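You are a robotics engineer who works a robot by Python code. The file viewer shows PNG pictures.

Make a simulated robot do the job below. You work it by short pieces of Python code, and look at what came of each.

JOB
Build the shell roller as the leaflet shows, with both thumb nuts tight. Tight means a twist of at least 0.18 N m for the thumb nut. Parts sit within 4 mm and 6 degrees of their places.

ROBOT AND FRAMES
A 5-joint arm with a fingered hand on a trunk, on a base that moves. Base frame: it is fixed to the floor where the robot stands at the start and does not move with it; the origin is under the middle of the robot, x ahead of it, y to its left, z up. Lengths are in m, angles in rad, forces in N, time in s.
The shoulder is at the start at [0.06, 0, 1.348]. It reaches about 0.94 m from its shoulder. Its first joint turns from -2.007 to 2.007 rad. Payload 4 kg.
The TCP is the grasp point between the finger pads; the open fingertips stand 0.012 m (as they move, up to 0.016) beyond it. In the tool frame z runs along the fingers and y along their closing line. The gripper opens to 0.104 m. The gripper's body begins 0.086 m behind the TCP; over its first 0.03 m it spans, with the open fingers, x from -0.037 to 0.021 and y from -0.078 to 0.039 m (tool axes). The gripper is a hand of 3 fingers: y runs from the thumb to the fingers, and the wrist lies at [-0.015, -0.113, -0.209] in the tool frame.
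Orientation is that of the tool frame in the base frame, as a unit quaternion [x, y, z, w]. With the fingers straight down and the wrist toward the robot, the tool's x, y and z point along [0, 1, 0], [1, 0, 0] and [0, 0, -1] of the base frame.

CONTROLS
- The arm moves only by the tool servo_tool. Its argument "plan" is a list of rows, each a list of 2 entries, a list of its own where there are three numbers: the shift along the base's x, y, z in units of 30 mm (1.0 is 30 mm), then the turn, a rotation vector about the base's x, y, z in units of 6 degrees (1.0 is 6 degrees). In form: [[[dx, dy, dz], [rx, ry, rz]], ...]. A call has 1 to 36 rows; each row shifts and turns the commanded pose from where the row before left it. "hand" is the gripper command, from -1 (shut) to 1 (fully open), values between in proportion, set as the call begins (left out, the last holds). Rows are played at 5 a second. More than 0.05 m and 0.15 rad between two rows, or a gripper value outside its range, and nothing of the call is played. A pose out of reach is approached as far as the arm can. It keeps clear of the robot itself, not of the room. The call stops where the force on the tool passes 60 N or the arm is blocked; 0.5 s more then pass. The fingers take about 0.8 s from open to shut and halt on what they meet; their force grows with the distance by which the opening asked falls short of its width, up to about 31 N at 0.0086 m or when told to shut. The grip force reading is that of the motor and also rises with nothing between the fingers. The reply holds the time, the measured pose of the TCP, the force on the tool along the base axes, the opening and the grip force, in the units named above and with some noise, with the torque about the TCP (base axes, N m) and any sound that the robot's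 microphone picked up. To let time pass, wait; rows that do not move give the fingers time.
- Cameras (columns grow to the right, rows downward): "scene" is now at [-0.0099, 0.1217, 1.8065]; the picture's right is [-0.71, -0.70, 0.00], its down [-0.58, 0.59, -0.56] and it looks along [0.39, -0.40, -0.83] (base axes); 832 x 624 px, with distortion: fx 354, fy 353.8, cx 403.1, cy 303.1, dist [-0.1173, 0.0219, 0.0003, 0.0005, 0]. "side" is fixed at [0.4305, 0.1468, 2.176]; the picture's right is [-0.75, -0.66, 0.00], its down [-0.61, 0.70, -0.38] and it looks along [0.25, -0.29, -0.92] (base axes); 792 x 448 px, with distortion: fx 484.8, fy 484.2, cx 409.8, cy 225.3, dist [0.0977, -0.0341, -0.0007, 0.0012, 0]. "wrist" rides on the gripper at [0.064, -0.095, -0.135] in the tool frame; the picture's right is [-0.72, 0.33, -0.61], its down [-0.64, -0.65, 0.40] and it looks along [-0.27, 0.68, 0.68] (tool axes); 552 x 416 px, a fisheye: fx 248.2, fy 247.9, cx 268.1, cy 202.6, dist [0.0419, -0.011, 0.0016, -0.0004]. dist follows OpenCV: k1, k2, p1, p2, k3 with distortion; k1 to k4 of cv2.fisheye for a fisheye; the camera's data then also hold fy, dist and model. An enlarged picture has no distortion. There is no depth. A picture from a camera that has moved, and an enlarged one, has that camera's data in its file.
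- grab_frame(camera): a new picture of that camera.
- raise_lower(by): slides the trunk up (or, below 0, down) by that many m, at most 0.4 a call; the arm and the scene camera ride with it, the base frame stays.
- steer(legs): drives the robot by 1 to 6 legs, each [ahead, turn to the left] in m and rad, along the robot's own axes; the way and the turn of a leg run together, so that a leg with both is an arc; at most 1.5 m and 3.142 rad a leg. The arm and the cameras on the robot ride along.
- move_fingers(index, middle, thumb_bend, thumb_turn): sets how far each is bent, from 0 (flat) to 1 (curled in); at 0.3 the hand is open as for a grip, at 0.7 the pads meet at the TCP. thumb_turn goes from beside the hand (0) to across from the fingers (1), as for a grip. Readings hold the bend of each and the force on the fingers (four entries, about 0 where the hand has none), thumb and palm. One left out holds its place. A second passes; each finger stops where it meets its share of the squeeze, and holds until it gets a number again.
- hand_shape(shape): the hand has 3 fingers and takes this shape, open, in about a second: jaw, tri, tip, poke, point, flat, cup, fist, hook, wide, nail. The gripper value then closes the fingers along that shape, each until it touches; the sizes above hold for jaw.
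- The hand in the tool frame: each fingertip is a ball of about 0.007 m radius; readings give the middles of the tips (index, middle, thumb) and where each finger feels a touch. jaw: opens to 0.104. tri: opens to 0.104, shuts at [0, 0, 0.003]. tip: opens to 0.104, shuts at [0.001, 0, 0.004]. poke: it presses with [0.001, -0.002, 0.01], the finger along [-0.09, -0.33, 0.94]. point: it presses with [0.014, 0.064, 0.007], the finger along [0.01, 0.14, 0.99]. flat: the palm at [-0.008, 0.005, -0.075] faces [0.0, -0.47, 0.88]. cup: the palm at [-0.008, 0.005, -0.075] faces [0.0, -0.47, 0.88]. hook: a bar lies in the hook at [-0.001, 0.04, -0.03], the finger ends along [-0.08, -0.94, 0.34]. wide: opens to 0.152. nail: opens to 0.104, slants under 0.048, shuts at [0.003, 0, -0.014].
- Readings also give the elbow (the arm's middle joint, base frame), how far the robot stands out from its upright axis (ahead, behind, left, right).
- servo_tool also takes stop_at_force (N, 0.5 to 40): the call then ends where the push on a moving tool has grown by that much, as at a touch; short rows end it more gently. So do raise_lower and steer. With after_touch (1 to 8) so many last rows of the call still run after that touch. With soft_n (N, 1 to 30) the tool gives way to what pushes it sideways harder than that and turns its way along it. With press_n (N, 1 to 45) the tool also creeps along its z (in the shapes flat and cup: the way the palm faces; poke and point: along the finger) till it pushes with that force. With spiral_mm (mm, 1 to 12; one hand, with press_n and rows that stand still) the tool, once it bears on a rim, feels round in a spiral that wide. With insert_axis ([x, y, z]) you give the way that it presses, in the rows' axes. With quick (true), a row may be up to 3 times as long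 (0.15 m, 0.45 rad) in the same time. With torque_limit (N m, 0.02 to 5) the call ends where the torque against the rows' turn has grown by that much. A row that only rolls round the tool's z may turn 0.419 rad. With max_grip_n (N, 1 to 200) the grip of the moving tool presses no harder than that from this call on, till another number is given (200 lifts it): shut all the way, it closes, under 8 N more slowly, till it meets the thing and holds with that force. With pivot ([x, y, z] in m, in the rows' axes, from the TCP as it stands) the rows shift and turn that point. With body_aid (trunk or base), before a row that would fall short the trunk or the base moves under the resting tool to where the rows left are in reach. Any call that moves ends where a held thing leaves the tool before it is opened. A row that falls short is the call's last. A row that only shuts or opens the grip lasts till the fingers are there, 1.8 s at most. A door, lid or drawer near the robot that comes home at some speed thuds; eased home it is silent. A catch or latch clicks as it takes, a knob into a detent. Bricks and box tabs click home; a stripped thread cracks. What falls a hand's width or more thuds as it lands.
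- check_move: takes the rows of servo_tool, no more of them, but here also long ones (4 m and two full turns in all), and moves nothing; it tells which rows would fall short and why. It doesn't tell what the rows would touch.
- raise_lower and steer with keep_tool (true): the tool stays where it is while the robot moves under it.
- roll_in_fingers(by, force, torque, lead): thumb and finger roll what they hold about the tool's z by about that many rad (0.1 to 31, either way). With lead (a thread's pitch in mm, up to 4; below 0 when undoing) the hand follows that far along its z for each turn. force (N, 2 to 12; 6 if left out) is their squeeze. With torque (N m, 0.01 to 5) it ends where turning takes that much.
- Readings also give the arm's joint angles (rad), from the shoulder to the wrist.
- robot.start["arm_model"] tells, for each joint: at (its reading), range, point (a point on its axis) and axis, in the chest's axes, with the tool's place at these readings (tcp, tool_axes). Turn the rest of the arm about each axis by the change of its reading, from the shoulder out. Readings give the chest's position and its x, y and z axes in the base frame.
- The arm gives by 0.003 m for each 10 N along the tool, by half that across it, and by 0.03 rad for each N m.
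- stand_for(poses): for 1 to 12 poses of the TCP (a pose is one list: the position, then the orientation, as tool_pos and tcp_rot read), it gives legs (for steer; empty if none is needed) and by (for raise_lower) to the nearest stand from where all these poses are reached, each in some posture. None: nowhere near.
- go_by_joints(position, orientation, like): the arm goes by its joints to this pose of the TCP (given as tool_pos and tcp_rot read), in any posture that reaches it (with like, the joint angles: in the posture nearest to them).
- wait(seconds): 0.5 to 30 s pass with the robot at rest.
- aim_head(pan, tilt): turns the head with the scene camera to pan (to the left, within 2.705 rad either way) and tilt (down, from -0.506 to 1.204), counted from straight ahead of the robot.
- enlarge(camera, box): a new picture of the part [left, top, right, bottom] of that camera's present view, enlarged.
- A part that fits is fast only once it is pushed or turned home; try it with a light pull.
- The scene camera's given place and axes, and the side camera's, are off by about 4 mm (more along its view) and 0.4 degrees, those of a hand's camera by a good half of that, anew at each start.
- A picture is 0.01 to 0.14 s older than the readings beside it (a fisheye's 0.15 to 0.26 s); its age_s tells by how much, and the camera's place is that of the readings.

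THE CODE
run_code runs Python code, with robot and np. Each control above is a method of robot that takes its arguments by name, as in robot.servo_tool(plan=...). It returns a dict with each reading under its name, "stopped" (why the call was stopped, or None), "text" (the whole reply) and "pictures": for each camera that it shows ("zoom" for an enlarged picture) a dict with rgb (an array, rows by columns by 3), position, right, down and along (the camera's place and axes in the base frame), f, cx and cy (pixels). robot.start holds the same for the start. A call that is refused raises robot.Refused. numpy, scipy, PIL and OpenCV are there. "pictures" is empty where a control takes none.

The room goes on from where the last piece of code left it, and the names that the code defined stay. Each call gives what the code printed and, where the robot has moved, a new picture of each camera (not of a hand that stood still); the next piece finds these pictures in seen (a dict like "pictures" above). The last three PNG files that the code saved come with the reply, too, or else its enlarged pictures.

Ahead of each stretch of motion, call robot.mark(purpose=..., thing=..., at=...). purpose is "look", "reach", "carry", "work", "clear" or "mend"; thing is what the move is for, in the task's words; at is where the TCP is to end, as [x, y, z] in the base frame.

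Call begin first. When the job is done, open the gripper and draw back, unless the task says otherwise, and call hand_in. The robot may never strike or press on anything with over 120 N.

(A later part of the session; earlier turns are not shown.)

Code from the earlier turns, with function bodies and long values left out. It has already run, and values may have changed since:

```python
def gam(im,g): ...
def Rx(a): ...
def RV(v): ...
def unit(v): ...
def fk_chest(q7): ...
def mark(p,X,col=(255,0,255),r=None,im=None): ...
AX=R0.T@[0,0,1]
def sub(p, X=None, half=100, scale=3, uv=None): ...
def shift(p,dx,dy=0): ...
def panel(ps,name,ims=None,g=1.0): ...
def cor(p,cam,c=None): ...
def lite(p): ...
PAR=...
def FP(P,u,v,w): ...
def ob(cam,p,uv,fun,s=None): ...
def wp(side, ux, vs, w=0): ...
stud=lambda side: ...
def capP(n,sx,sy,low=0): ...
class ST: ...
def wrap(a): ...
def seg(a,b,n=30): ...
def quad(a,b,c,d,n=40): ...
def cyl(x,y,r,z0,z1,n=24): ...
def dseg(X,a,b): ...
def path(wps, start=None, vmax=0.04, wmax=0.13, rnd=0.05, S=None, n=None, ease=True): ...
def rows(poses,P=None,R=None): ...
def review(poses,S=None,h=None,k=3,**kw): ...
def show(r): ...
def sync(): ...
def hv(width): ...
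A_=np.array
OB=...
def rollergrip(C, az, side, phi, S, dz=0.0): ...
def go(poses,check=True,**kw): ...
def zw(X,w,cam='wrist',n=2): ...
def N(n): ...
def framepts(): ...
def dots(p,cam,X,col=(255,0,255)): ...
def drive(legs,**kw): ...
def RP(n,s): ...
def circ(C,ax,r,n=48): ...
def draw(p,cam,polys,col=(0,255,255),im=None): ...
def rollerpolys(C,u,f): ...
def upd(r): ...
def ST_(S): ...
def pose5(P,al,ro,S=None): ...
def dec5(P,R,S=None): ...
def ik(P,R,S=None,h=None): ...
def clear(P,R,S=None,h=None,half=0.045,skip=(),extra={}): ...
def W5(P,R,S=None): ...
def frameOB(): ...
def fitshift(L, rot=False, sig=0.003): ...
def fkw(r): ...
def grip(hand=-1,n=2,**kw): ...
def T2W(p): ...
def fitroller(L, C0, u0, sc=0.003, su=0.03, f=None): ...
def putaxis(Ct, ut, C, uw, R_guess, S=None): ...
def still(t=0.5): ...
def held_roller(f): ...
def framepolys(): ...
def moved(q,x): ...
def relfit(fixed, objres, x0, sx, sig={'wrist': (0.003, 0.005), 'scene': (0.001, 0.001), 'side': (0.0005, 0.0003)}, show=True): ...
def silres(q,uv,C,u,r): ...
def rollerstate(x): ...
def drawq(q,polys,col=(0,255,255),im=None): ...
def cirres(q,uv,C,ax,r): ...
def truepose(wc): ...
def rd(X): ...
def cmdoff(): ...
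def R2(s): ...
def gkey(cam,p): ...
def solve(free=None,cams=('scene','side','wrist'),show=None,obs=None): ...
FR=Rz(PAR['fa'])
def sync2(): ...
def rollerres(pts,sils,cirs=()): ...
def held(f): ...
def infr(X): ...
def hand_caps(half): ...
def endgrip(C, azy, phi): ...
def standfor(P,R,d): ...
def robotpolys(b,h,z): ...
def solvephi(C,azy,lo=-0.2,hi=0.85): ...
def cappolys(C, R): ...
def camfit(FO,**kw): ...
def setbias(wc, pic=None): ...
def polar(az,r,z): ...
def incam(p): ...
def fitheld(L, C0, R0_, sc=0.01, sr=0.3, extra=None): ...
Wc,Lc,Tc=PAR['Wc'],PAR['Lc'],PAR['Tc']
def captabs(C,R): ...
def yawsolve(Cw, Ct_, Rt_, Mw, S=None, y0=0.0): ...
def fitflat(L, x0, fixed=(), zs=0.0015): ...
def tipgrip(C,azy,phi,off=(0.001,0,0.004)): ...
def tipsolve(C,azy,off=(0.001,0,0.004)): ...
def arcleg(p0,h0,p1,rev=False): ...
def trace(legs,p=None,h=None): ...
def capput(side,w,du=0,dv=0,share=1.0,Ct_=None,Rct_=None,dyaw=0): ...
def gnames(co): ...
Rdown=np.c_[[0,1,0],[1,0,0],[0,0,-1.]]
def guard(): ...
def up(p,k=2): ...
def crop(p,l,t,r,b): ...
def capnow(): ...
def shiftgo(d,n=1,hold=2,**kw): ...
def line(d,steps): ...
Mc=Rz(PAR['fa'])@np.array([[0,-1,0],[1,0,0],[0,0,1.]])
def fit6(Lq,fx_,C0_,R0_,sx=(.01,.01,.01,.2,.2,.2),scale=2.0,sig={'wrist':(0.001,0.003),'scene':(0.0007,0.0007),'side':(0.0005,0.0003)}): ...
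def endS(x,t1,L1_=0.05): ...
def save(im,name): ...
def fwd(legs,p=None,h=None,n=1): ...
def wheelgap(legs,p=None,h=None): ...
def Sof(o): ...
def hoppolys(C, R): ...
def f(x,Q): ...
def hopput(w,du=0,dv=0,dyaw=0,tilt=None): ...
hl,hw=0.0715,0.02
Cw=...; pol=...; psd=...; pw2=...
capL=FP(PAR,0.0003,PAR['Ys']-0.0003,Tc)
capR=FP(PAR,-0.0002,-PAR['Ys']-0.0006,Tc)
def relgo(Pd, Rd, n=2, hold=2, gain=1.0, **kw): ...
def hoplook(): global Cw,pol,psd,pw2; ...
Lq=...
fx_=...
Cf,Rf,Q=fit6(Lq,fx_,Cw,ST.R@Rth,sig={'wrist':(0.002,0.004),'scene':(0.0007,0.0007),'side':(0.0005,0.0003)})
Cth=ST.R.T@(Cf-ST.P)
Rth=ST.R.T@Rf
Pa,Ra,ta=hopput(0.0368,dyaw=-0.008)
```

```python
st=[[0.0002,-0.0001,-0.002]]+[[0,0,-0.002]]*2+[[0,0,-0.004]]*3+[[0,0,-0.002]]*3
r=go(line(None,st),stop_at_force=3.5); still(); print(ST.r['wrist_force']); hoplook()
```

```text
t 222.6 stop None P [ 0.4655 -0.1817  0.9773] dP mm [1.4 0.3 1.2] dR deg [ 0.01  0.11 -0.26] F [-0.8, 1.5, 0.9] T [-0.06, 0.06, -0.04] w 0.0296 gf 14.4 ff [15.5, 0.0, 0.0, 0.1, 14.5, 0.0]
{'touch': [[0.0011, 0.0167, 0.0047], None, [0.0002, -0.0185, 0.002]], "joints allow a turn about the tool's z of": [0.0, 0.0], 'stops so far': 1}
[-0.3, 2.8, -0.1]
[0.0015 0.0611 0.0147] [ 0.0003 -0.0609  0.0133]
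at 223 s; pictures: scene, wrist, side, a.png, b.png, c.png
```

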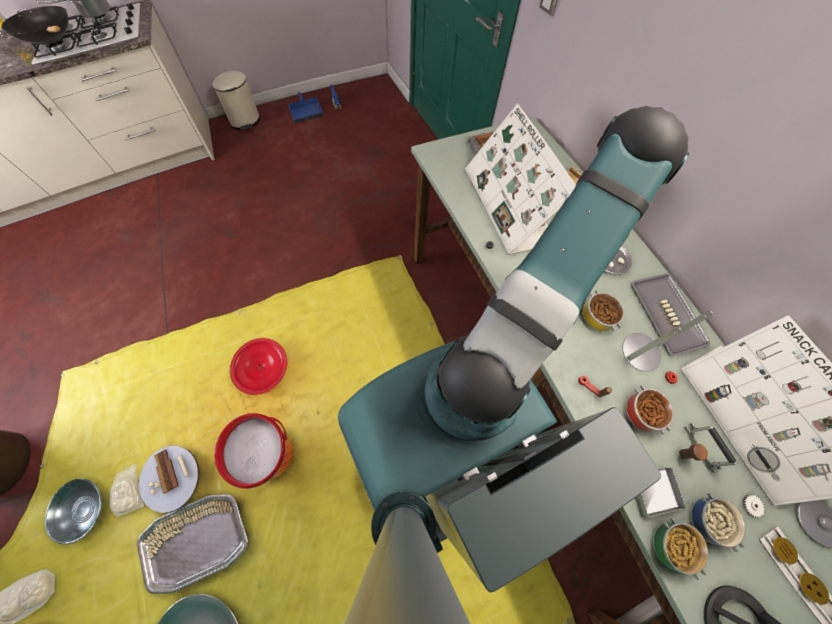

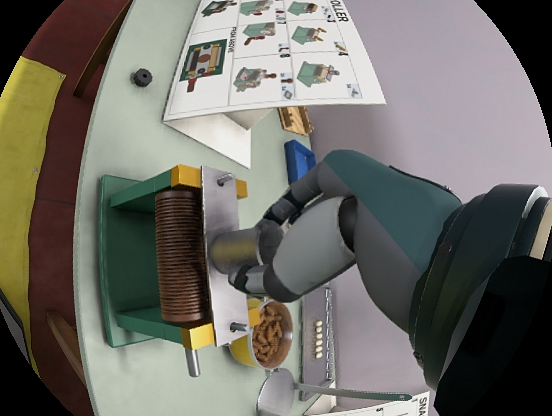

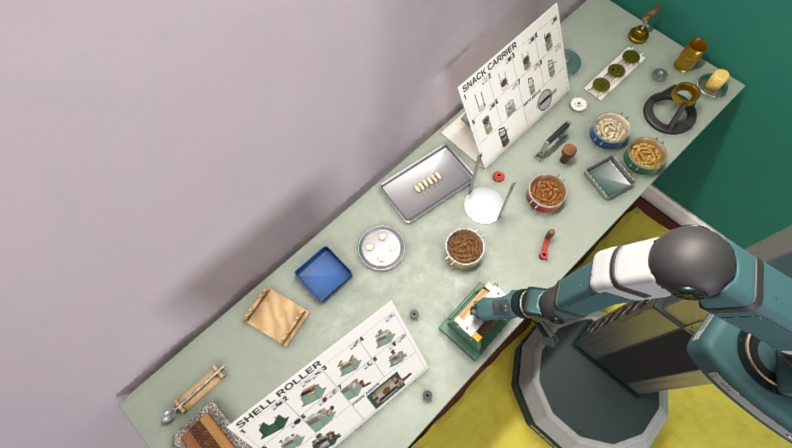

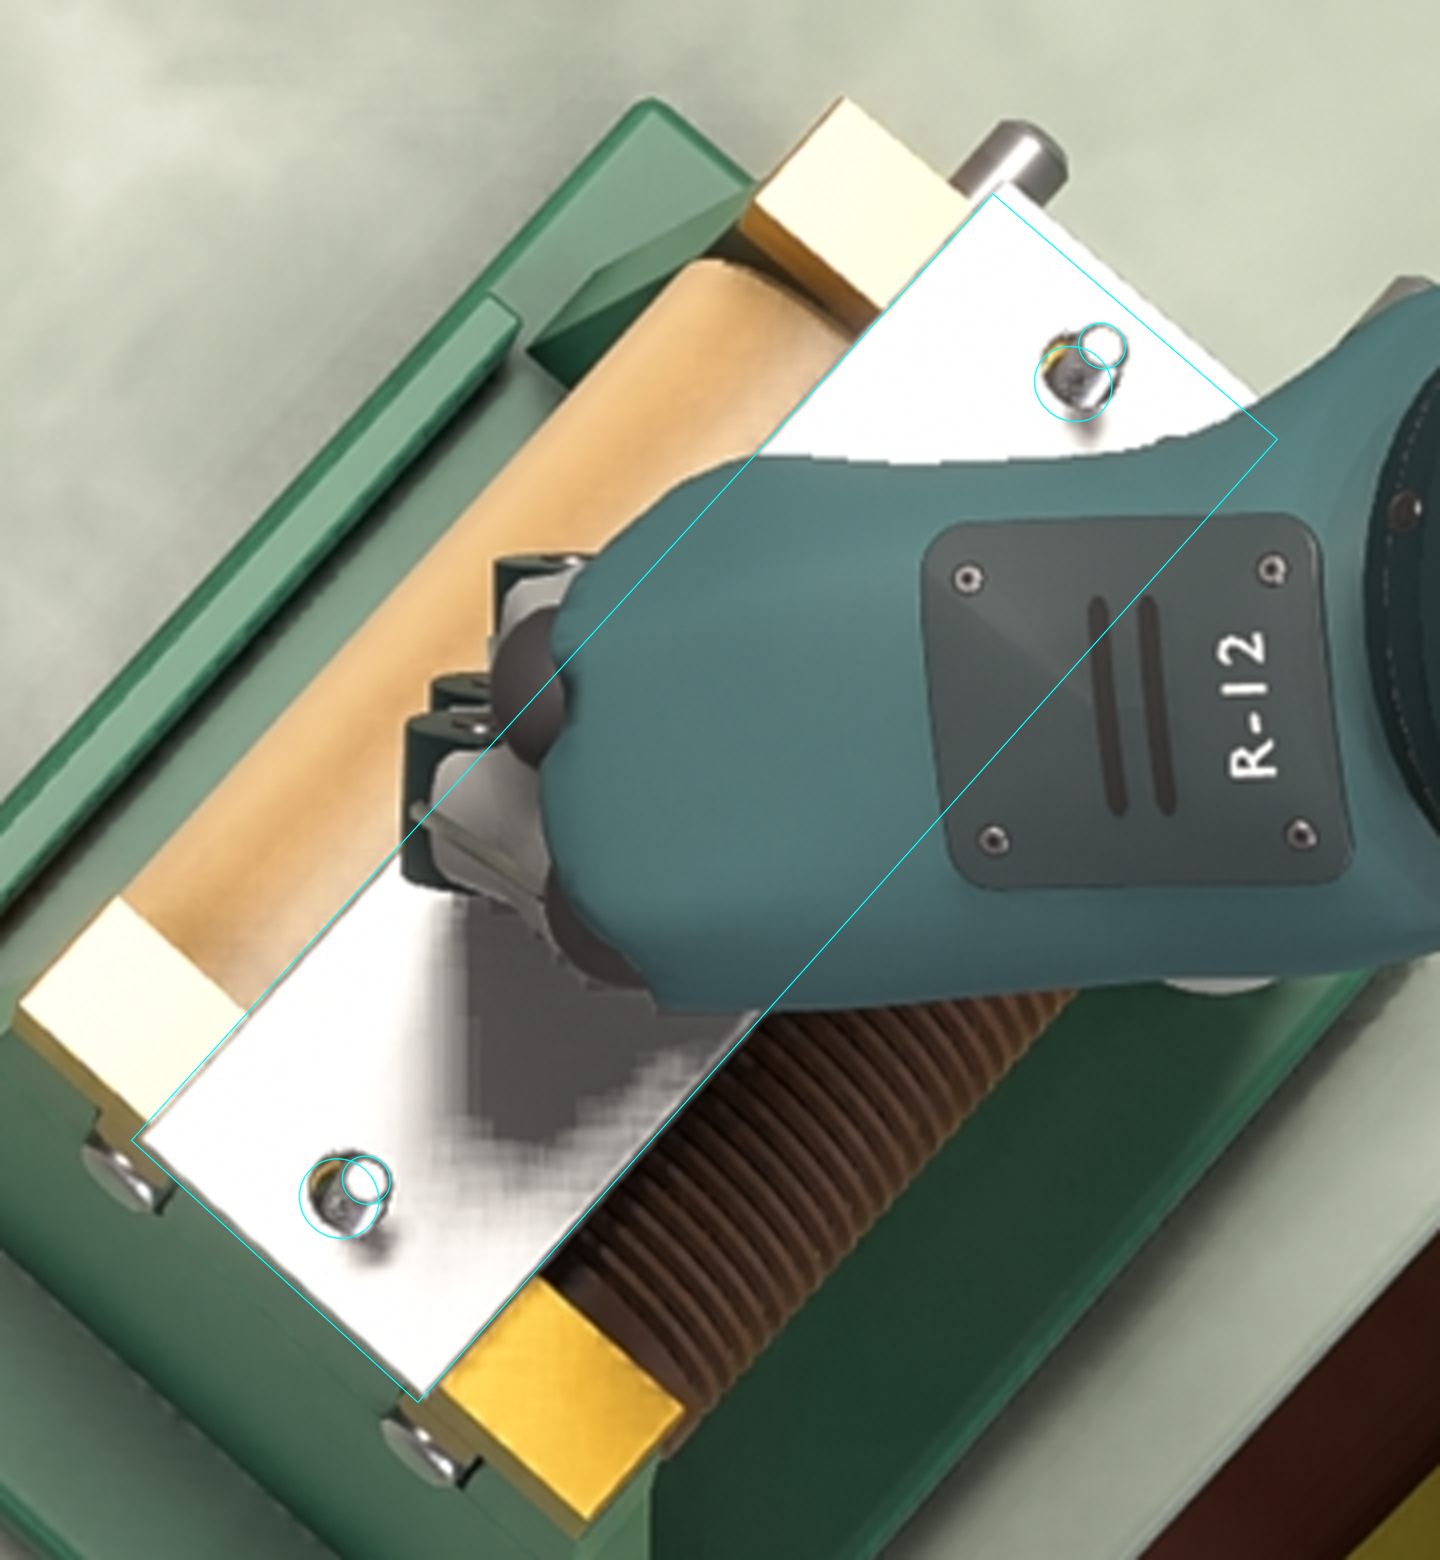

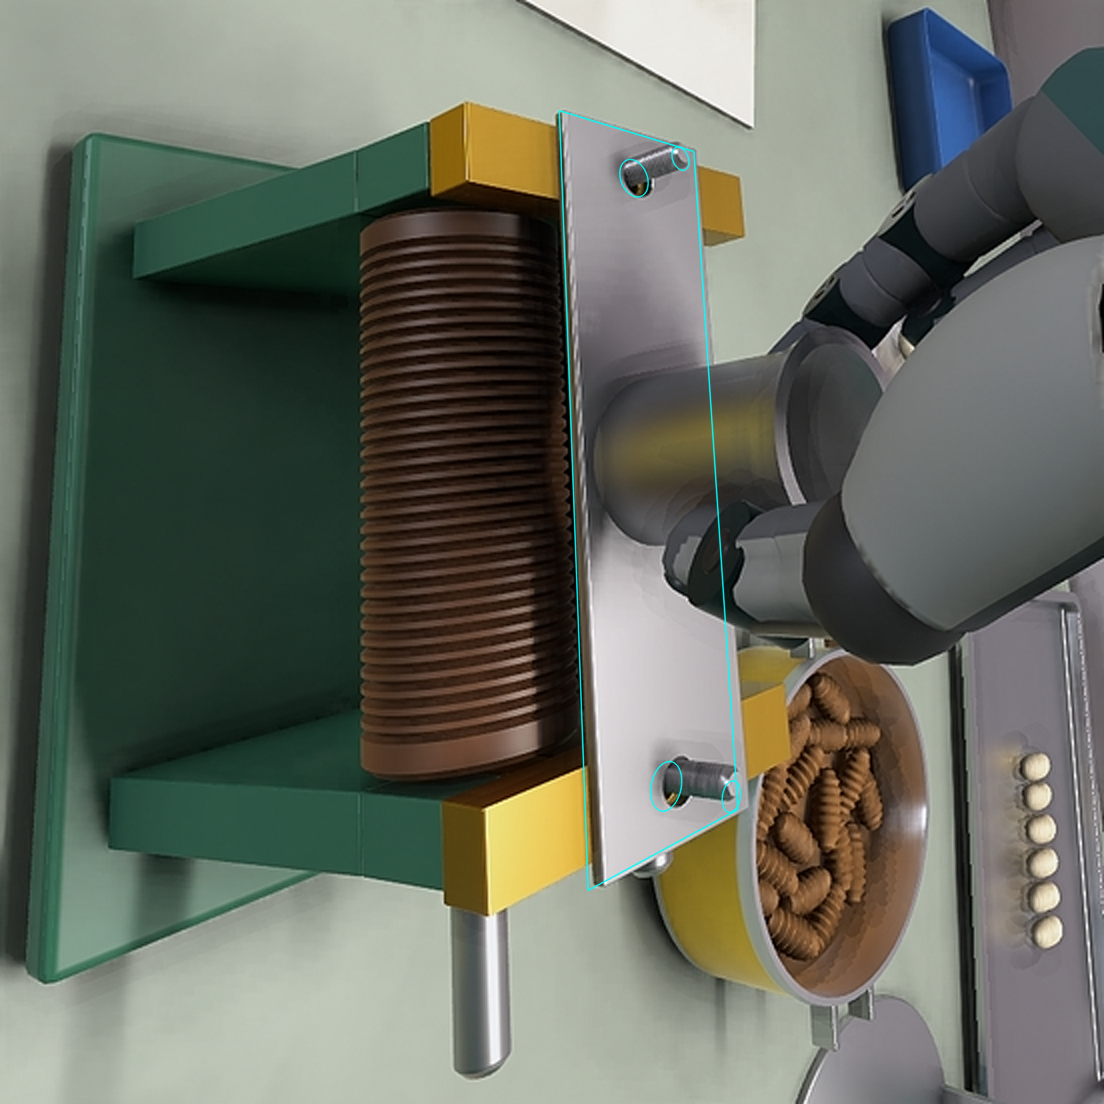

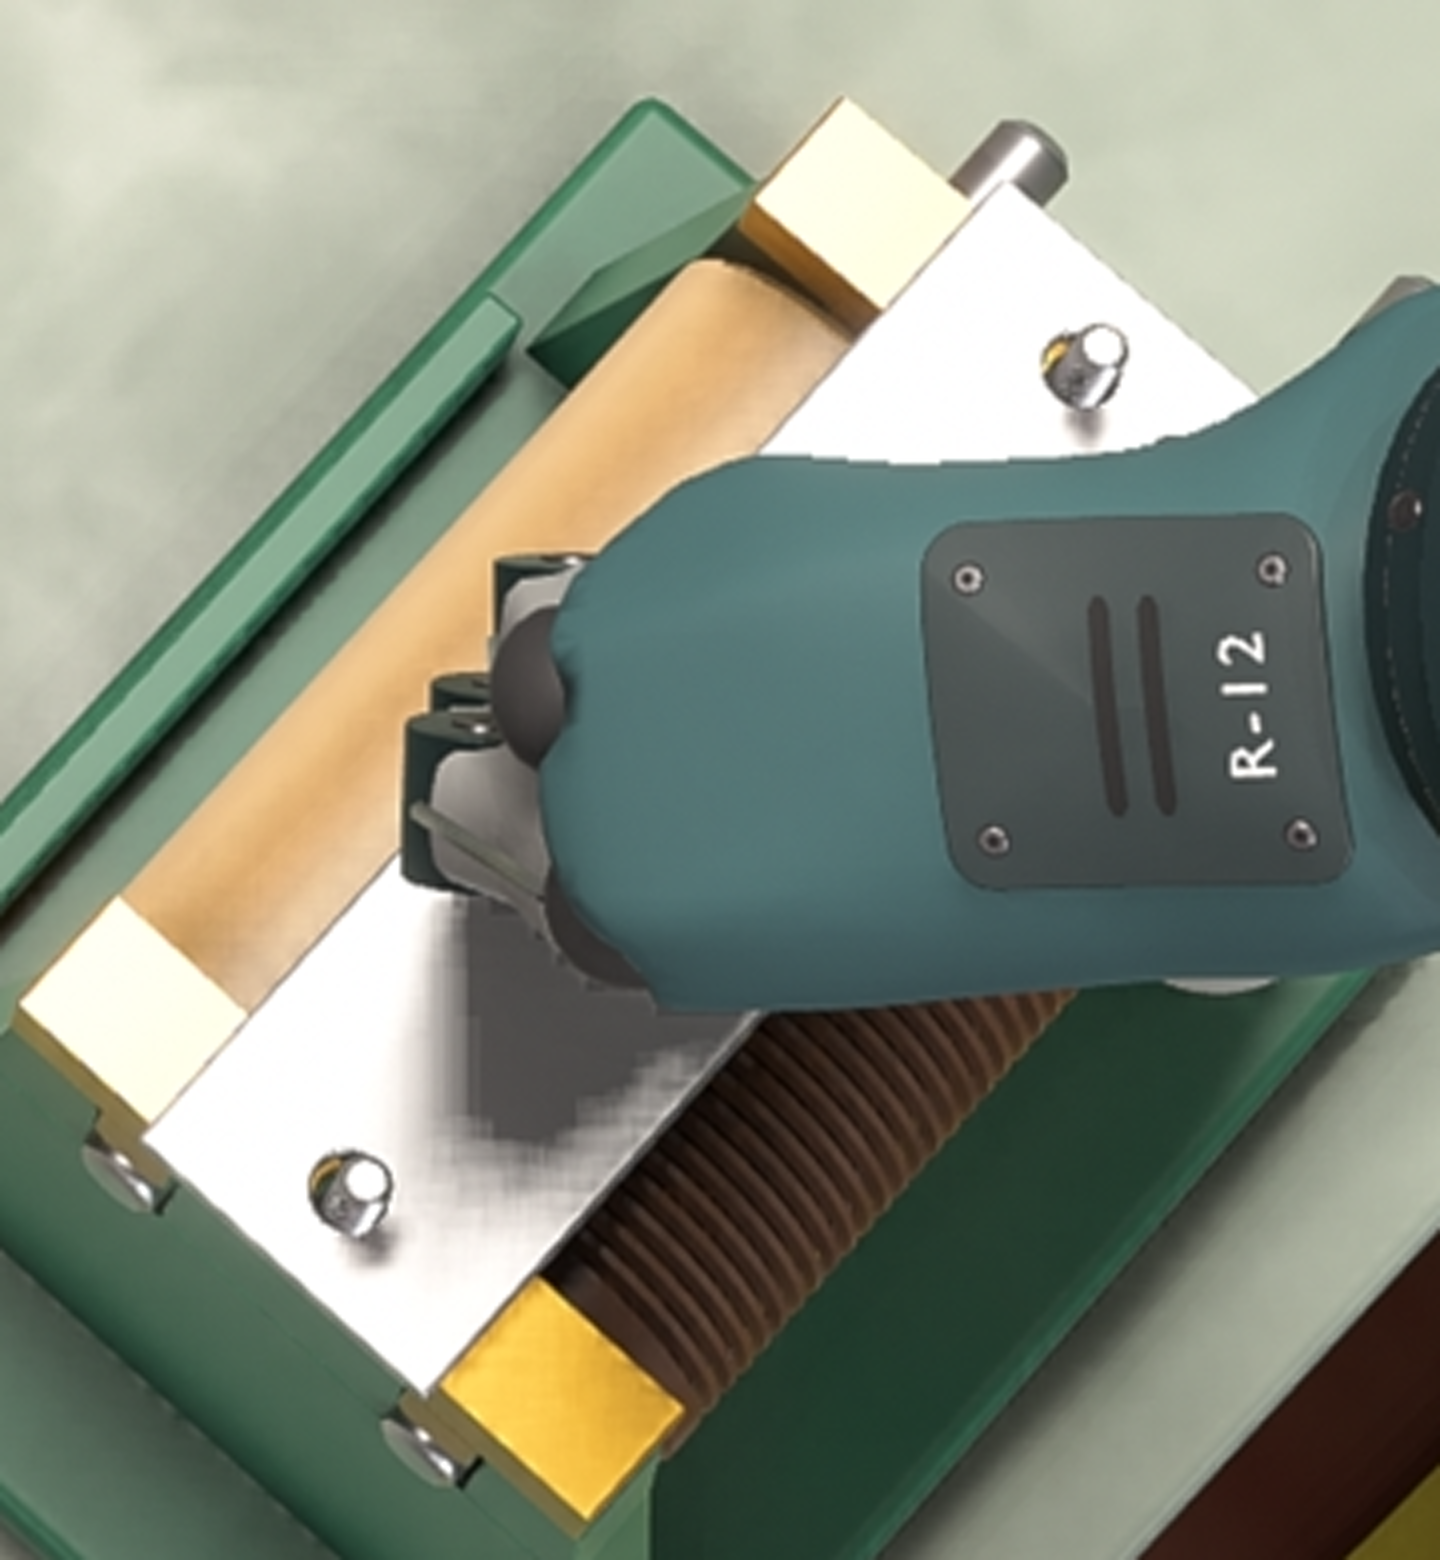

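```python
WP=0.0155  # plate top
OB['hopper']=np.vstack([circ(FP(PAR,0,0,w),[0,0,1],r_,24) for w,r_ in ((0.02,0.017),(0.03,0.017),(0.04,0.017),(0.05,0.017),(0.056,0.0185),(0.0625,0.02))])
OB['caps']=np.array([FP(PAR,u,s*0.061+v,0.012) for s in(1,-1) for u in np.linspace(-0.04,0.04,11) for v in(-0.008,0.008)]+[FP(PAR,u,v,WP) for u in(-0.02,0,0.02) for v in np.linspace(-0.0715,0.0715,15)])
DOWN=W5(A_([0.5,-0.386,0.9])+0,Rdown)[1:]; print(DOWN)
DOWN=(np.pi-np.arctan2(AX[1],AX[2]),0.0)
def downpose(C,off=(0.0005,-0.0005,0.0038)):
    R=pose5(C,*DOWN); P_=C-R@A_(off); R=pose5(P_,*DOWN); return C-R@A_(off),R
for nm in('nut1','nut2'):
    C=N(nm)-[0,0,0.005]; P_,R_=downpose(C); print(nm,P_,ik(P_,R_)[3],clear(P_,R_,half=0.027)[:5])
for s_ in(1,-1):
    P_,R_=downpose(FP(PAR,0,s_*0.061,WP+0.012)); print(s_,P_,ik(P_,R_)[3],clear(P_,R_,half=0.027,skip=('frame',))[:4])
pz=up(zw(stud(-1)(PAR)-[0,0,0.007],40,n=4),2); save(draw(pz,'wrist',[A_([stud(-1)(PAR)-[0.004,0,k*0.001],stud(-1)(PAR)-[0.005+0.001*(k%5==0),0,k*0.001]]) for k in range(16)]),'a.png')
pz2=up(zw(N('nut2')-[0,0,0.008],40,n=4),2); save(gam(draw(pz2,'wrist',[circ(N('nut2'),[0,0,1],0.013),circ(N('nut2')-[0,0,0.010],[0,0,1],0.013)]),0.6),'b.png')
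```

```text
(np.float64(2.496207290699922), np.float64(-0.03197222452098883))
nut1 [ 0.6075 -0.0791  0.8327] 0.6337881254142305 [(0.003, 'table', 'f1t'), (0.01, 'hopper', 'wrist'), (0.021, 'caps', 'neck'), (0.028, 'frame', 'neck'), (0.061, 'leaflet', 'cam')]
nut2 [0.4442 0.0577 0.8326] 0.5902832490108525 [(0.003, 'table', 'f1t'), (0.008, 'leaflet', 'f2'), (0.079, 'caps', 'neck'), (0.085, 'frame', 'neck'), (0.107, 'hopper', 'wrist')]
1 [ 0.4669 -0.1211  0.9612] 0.44804111004103975 [(0.005, 'caps', 'f1t'), (0.02, 'hopper', 'thumbb'), (0.076, 'leaflet', 'f1'), (0.131, 'table', 'f1t')]
-1 [ 0.4624 -0.2432  0.9612] 0.3989679017554465 [(0.004, 'caps', 'f1t'), (0.027, 'hopper', 'f1t'), (0.118, 'pots', 'f2t'), (0.131, 'table', 'f1t')]
at 223 s; pictures: a.png, b.png
```

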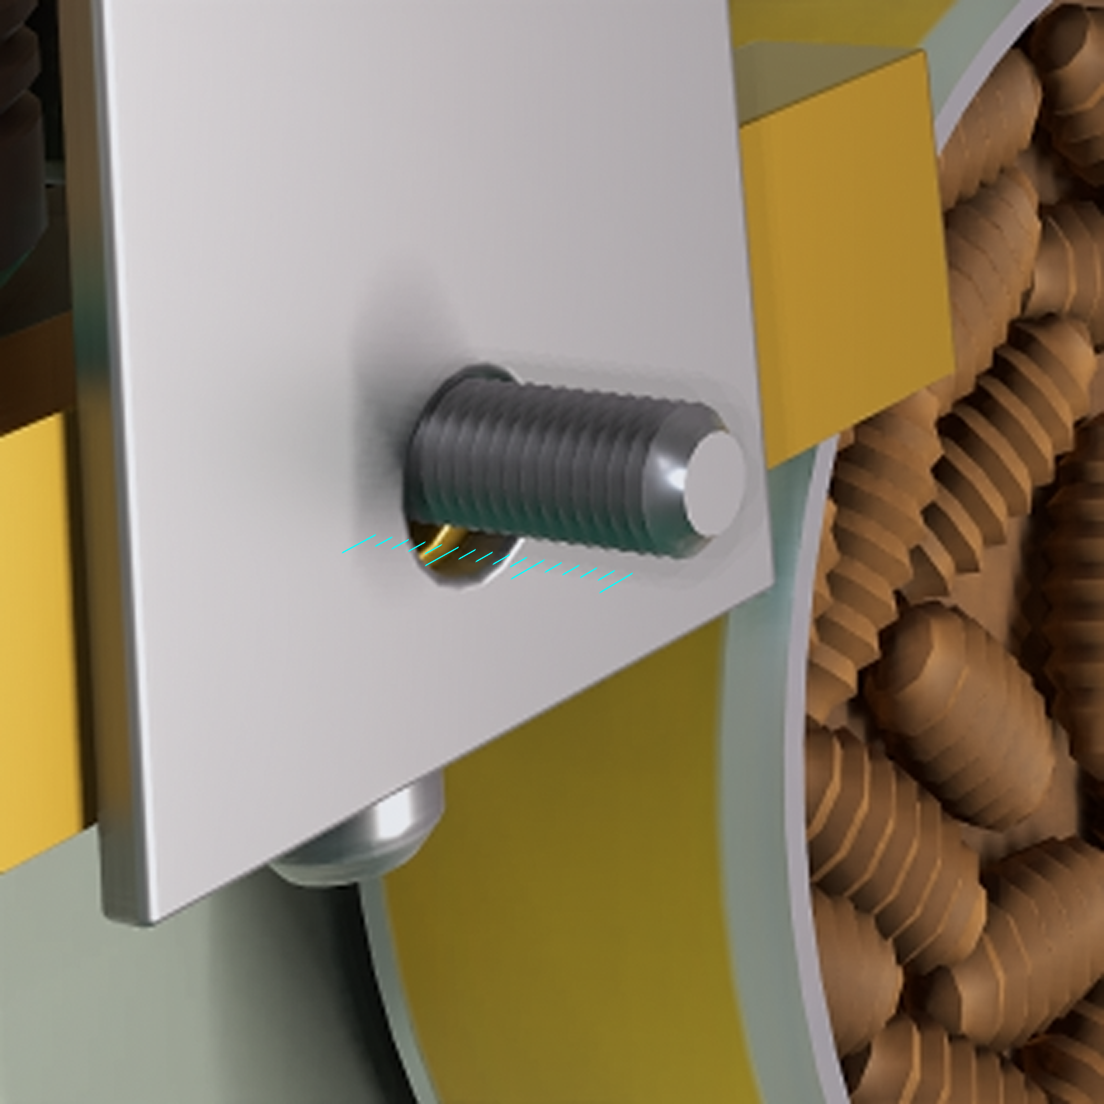

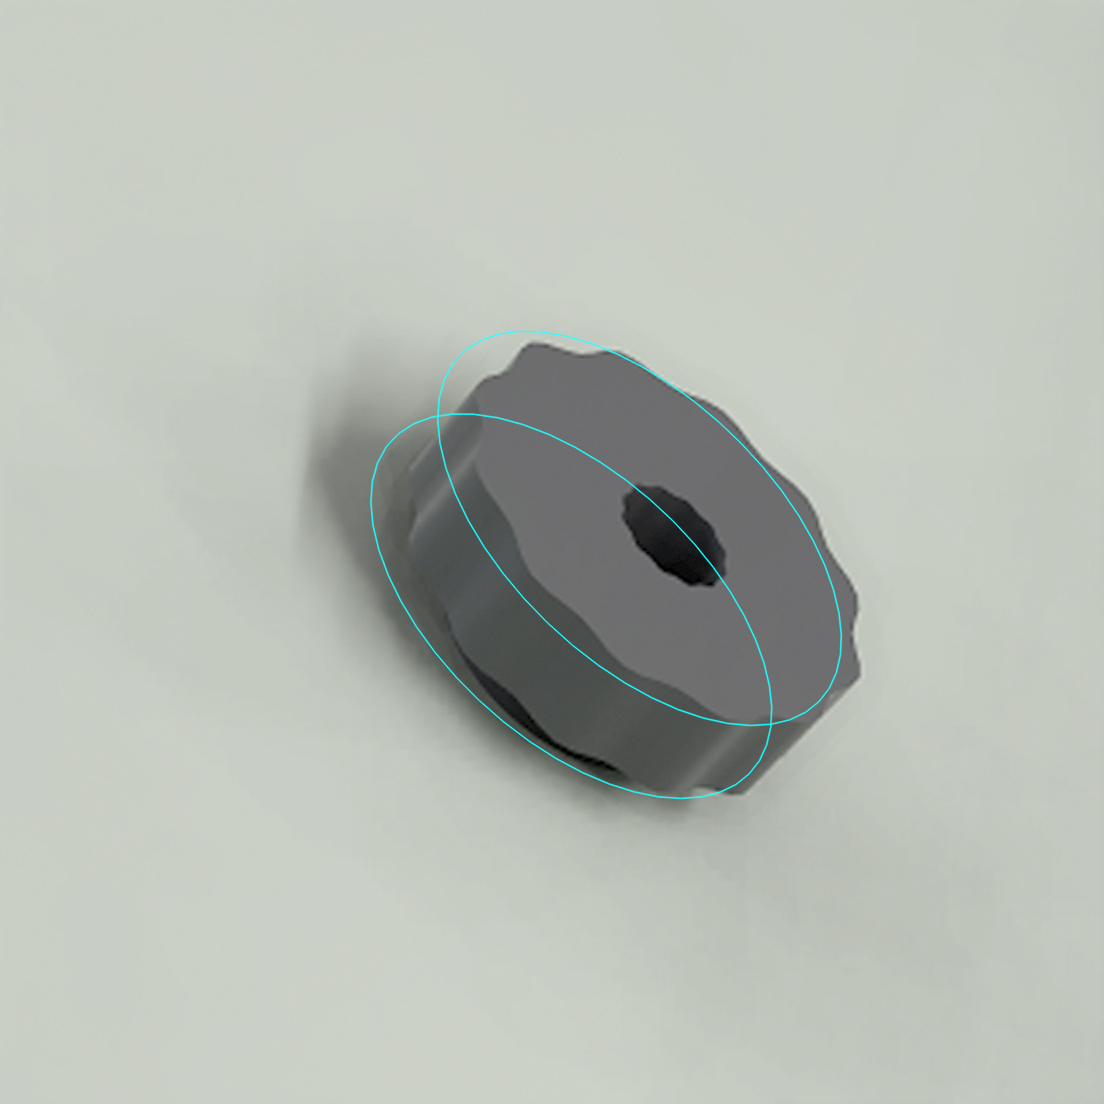

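```python
sync2(); a5=W5(ST.cP,ST.cR)[1:]
Cn=N('nut1')-[0,0,0.0053]; Pn,Rn=downpose(Cn)
wps=[(ST.cP+[0,0,0.048],)+a5,(Pn+[0,0,0.175],)+DOWN,(Pn+[0,0,0.026],)+DOWN]
ps=path(wps,vmax=0.04,rnd=0.05); review(ps)
robot.mark(purpose='clear',thing='hopper plate',at=(ST.cP+[0,0,0.048]).tolist())
r=grip(hv(0.052),2)
robot.mark(purpose='reach',thing='first thumb nut',at=Pn.tolist())
r=go(ps+[ps[-1]]*2); still(); print(ST.r['fingertips'])
def nutpolys(C,ax=(0,0,1.)):
    ax=A_(ax); return [circ(C,ax,0.013),circ(C,ax,0.003),circ(C-ax*0.011,ax,0.013),circ(C-ax*0.017,ax,0.008)]
tips=np.array(ST.r['fingertips'])@ST.R.T+ST.P
pw2=up(zw(N('nut1'),90,n=3),2); save(gam(draw(pw2,'wrist',nutpolys(N('nut1'))),0.7),'a.png')
psd=up(crop(zw(N('nut1'),132,'side',n=3),250,80,550,370),4); dirs=unit(tips[0]-psd['position']); save(draw(psd,'side',nutpolys(N('nut1'))+[circ(t,dirs,0.007) for t in tips[[0,2]]]),'b.png')
```

```text
12 rows; clear [(0.014, 'hopper', 'thumb', 1), (0.025, 'leaflet', 'f1', 6), (0.028, 'table', 'f1t', 11)]
 q min [ 1.11  0.81  1.16 -0.59 -0.46  0.4 ] max [ 1.13  1.45  2.13 -0.05  0.    0.62]
t 224.5 stop None P [ 0.4657 -0.1829  0.9767] dP mm [ 1.1 -0.8  0.3] dR deg [0. 0. 0.] F [-1.4, 0.0, 0.4] T [-0.01, -0.03, 0.03] w 0.0527 gf 0.0 ff [0.1, 0.0, 0.1, 0.0, 0.0, 0.1]
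{'mean force': [-0.16, 1.01, 0.73], "joints allow a turn about the tool's z of": [0.0, 0.0], 'stops so far': 1}
tips [[-0.0001, 0.0321, 0.0046], [-0.0084, -0.004, -0.0469], [0.0007, -0.0346, 0.0027]] bend [0.49, 0.93, 0.5, 1.0]
t 227.4 stop None P [ 0.6074 -0.0788  0.8571] dP mm [-0.1  0.3 -1.3] dR deg [-0.04 -0.1   0.11] F [0.1, -0.1, 0.0] T [0.01, 0.0, 0.02] w 0.0527 gf 0.1 ff [0.1, 0.0, 0.0, 0.1, 0.0, 0.0]
{'mean force': [0.26, 0.28, -0.33], "joints allow a turn about the tool's z of": [0.0, 0.0], 'stops so far': 1}
[[-0.0001, 0.0321, 0.0046], [-0.0084, -0.004, -0.0469], [0.0007, -0.0346, 0.0027]]
at 228 s; pictures: scene, wrist, side, a.png, b.png
```

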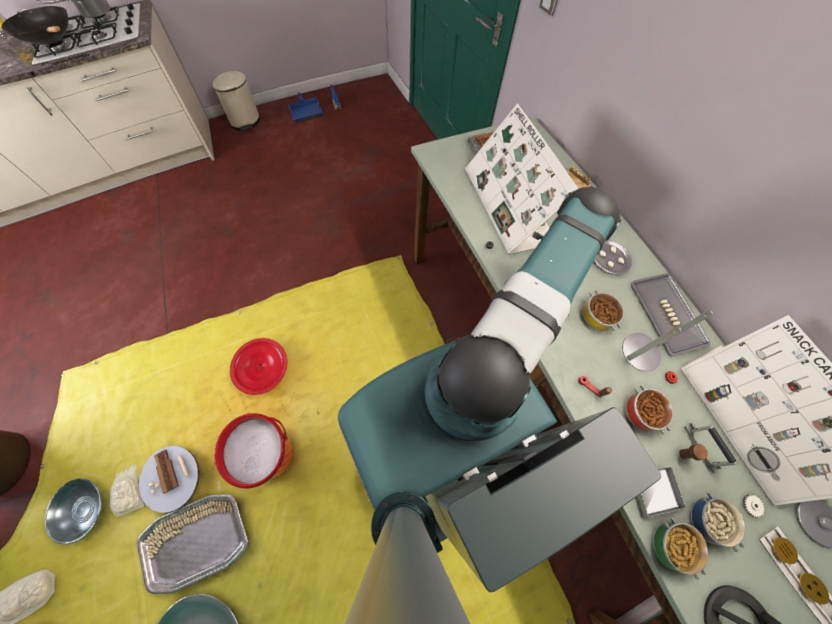

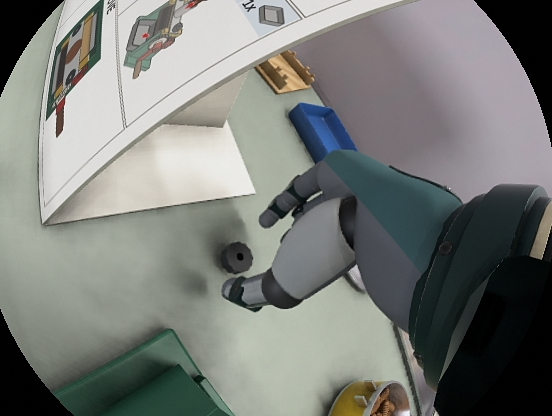

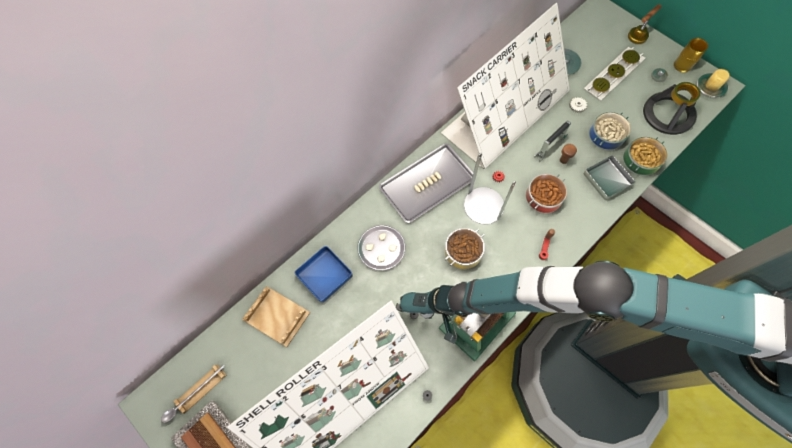

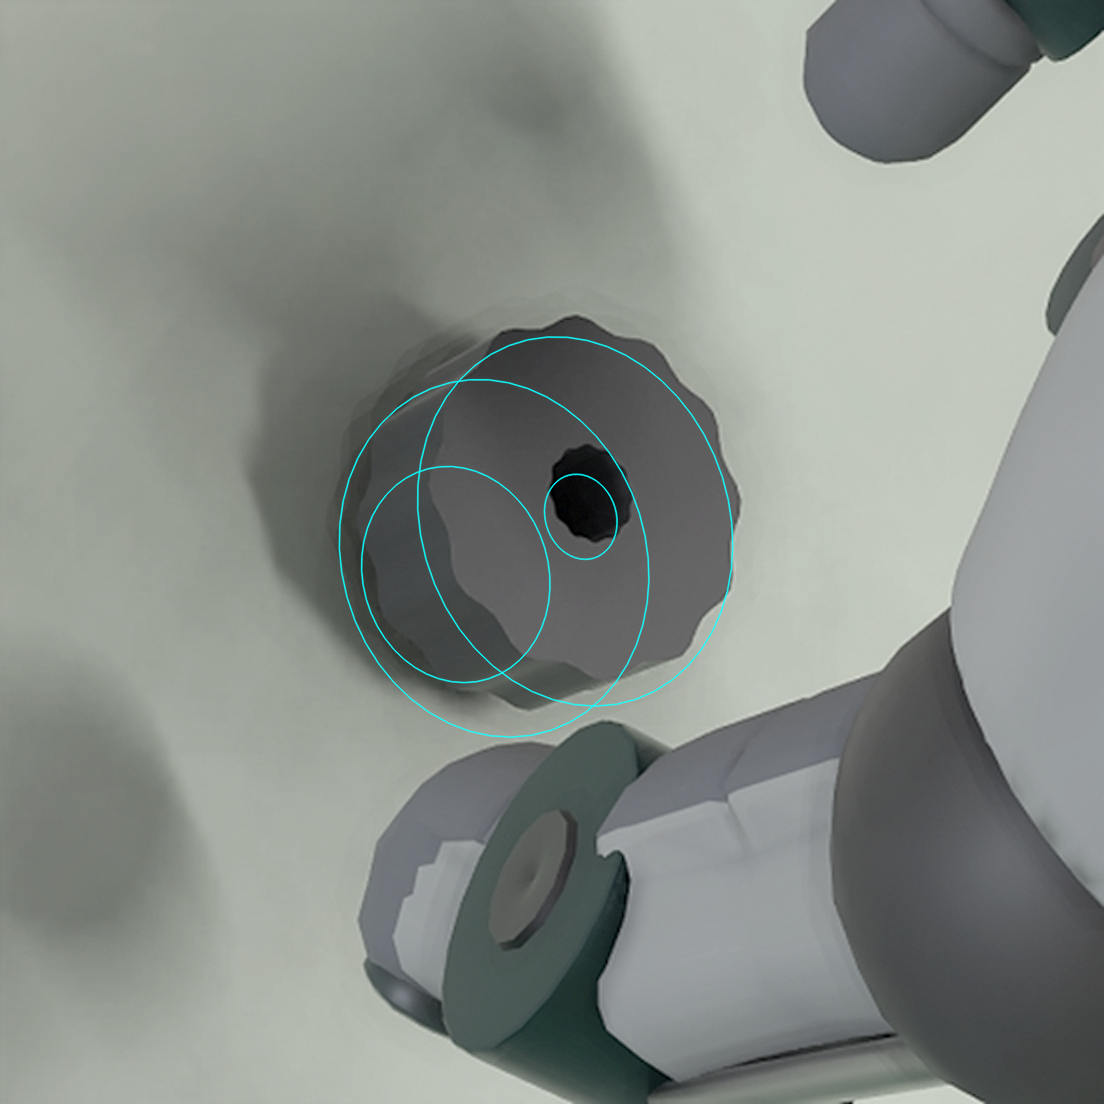

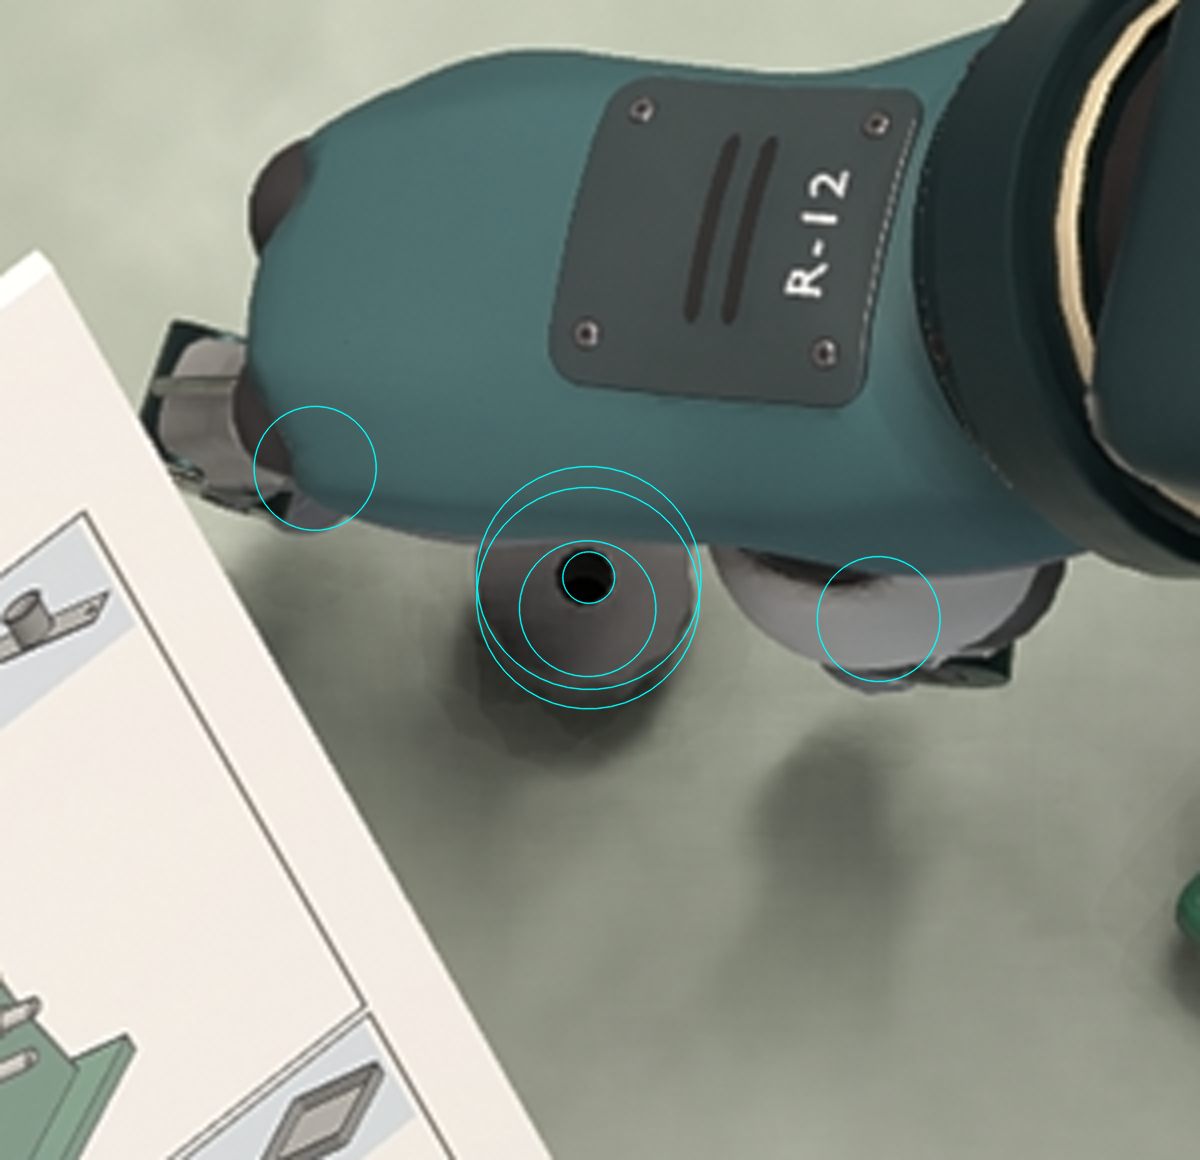

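```python
d=Pn+A_([0,0,0.0003])-ST.P+ST.R[:,1]*0.0015; 
r=go(line(None,[d*0.35,d*0.35,d*0.2,d*0.1,d*0]),hand=hv(0.040)); print((ST.P-Pn)*1000)
r=grip(-1,2,max_grip_n=9); print(r['touch']); still(); print(ST.r['touch'],ST.r['fingertips'],ST.r['wrist_force'],ST.P-Pn)
pw2=up(zw(N('nut1'),90,n=3),2); save(gam(draw(pw2,'wrist',nutpolys(N('nut1'))),0.7),'a.png')
```

```text
t 229.1 stop None P [ 0.6074 -0.0779  0.8347] dP mm [-1.6  0.9  1. ] dR deg [-0.07 -0.11  0.13] F [0.6, 0.5, 0.7] T [0.0, -0.01, 0.01] w 0.0391 gf 0.1 ff [0.1, 0.1, 0.0, 0.1, 0.2, 0.1]
{"joints allow a turn about the tool's z of": [0.0, 0.0], 'stops so far': 1}
[-0.1475  1.2122  2.3415]
t 230.8 stop None P [ 0.6073 -0.0779  0.8347] dP mm [-1.7  0.9  1. ] dR deg [-0.07 -0.11  0.13] F [0.4, -0.4, 0.1] T [0.0, -0.02, -0.03] w 0.0193 gf 4.4 ff [6.6, 0.0, 0.1, 0.0, 6.6, 0.0]
{'mean force': [0.39, -0.13, 0.13], 'touch': [[0.0011, 0.0113, 0.0038], None, [-0.0015, -0.0138, 0.0033]], "joints allow a turn about the tool's z of": [0.0, 0.0], 'stops so far': 1}
tips [[0.0008, 0.0156, 0.0038], [-0.0081, -0.0038, -0.0528], [0.0001, -0.0201, 0.0034]] bend [0.63, 0.97, 0.62, 1.0]
[[0.0011, 0.0113, 0.0038], None, [-0.0015, -0.0138, 0.0033]]
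[[0.0009, 0.011, 0.0044], None, [0.0003, -0.0144, 0.003]] [[0.0002, 0.0163, 0.0045], [-0.0081, -0.0035, -0.0556], [0.0001, -0.0201, 0.0034]] [-0.1, 0.6, 0.7] [-0.0002  0.0012  0.0024]
at 231 s; pictures: scene, wrist, side, a.png
```

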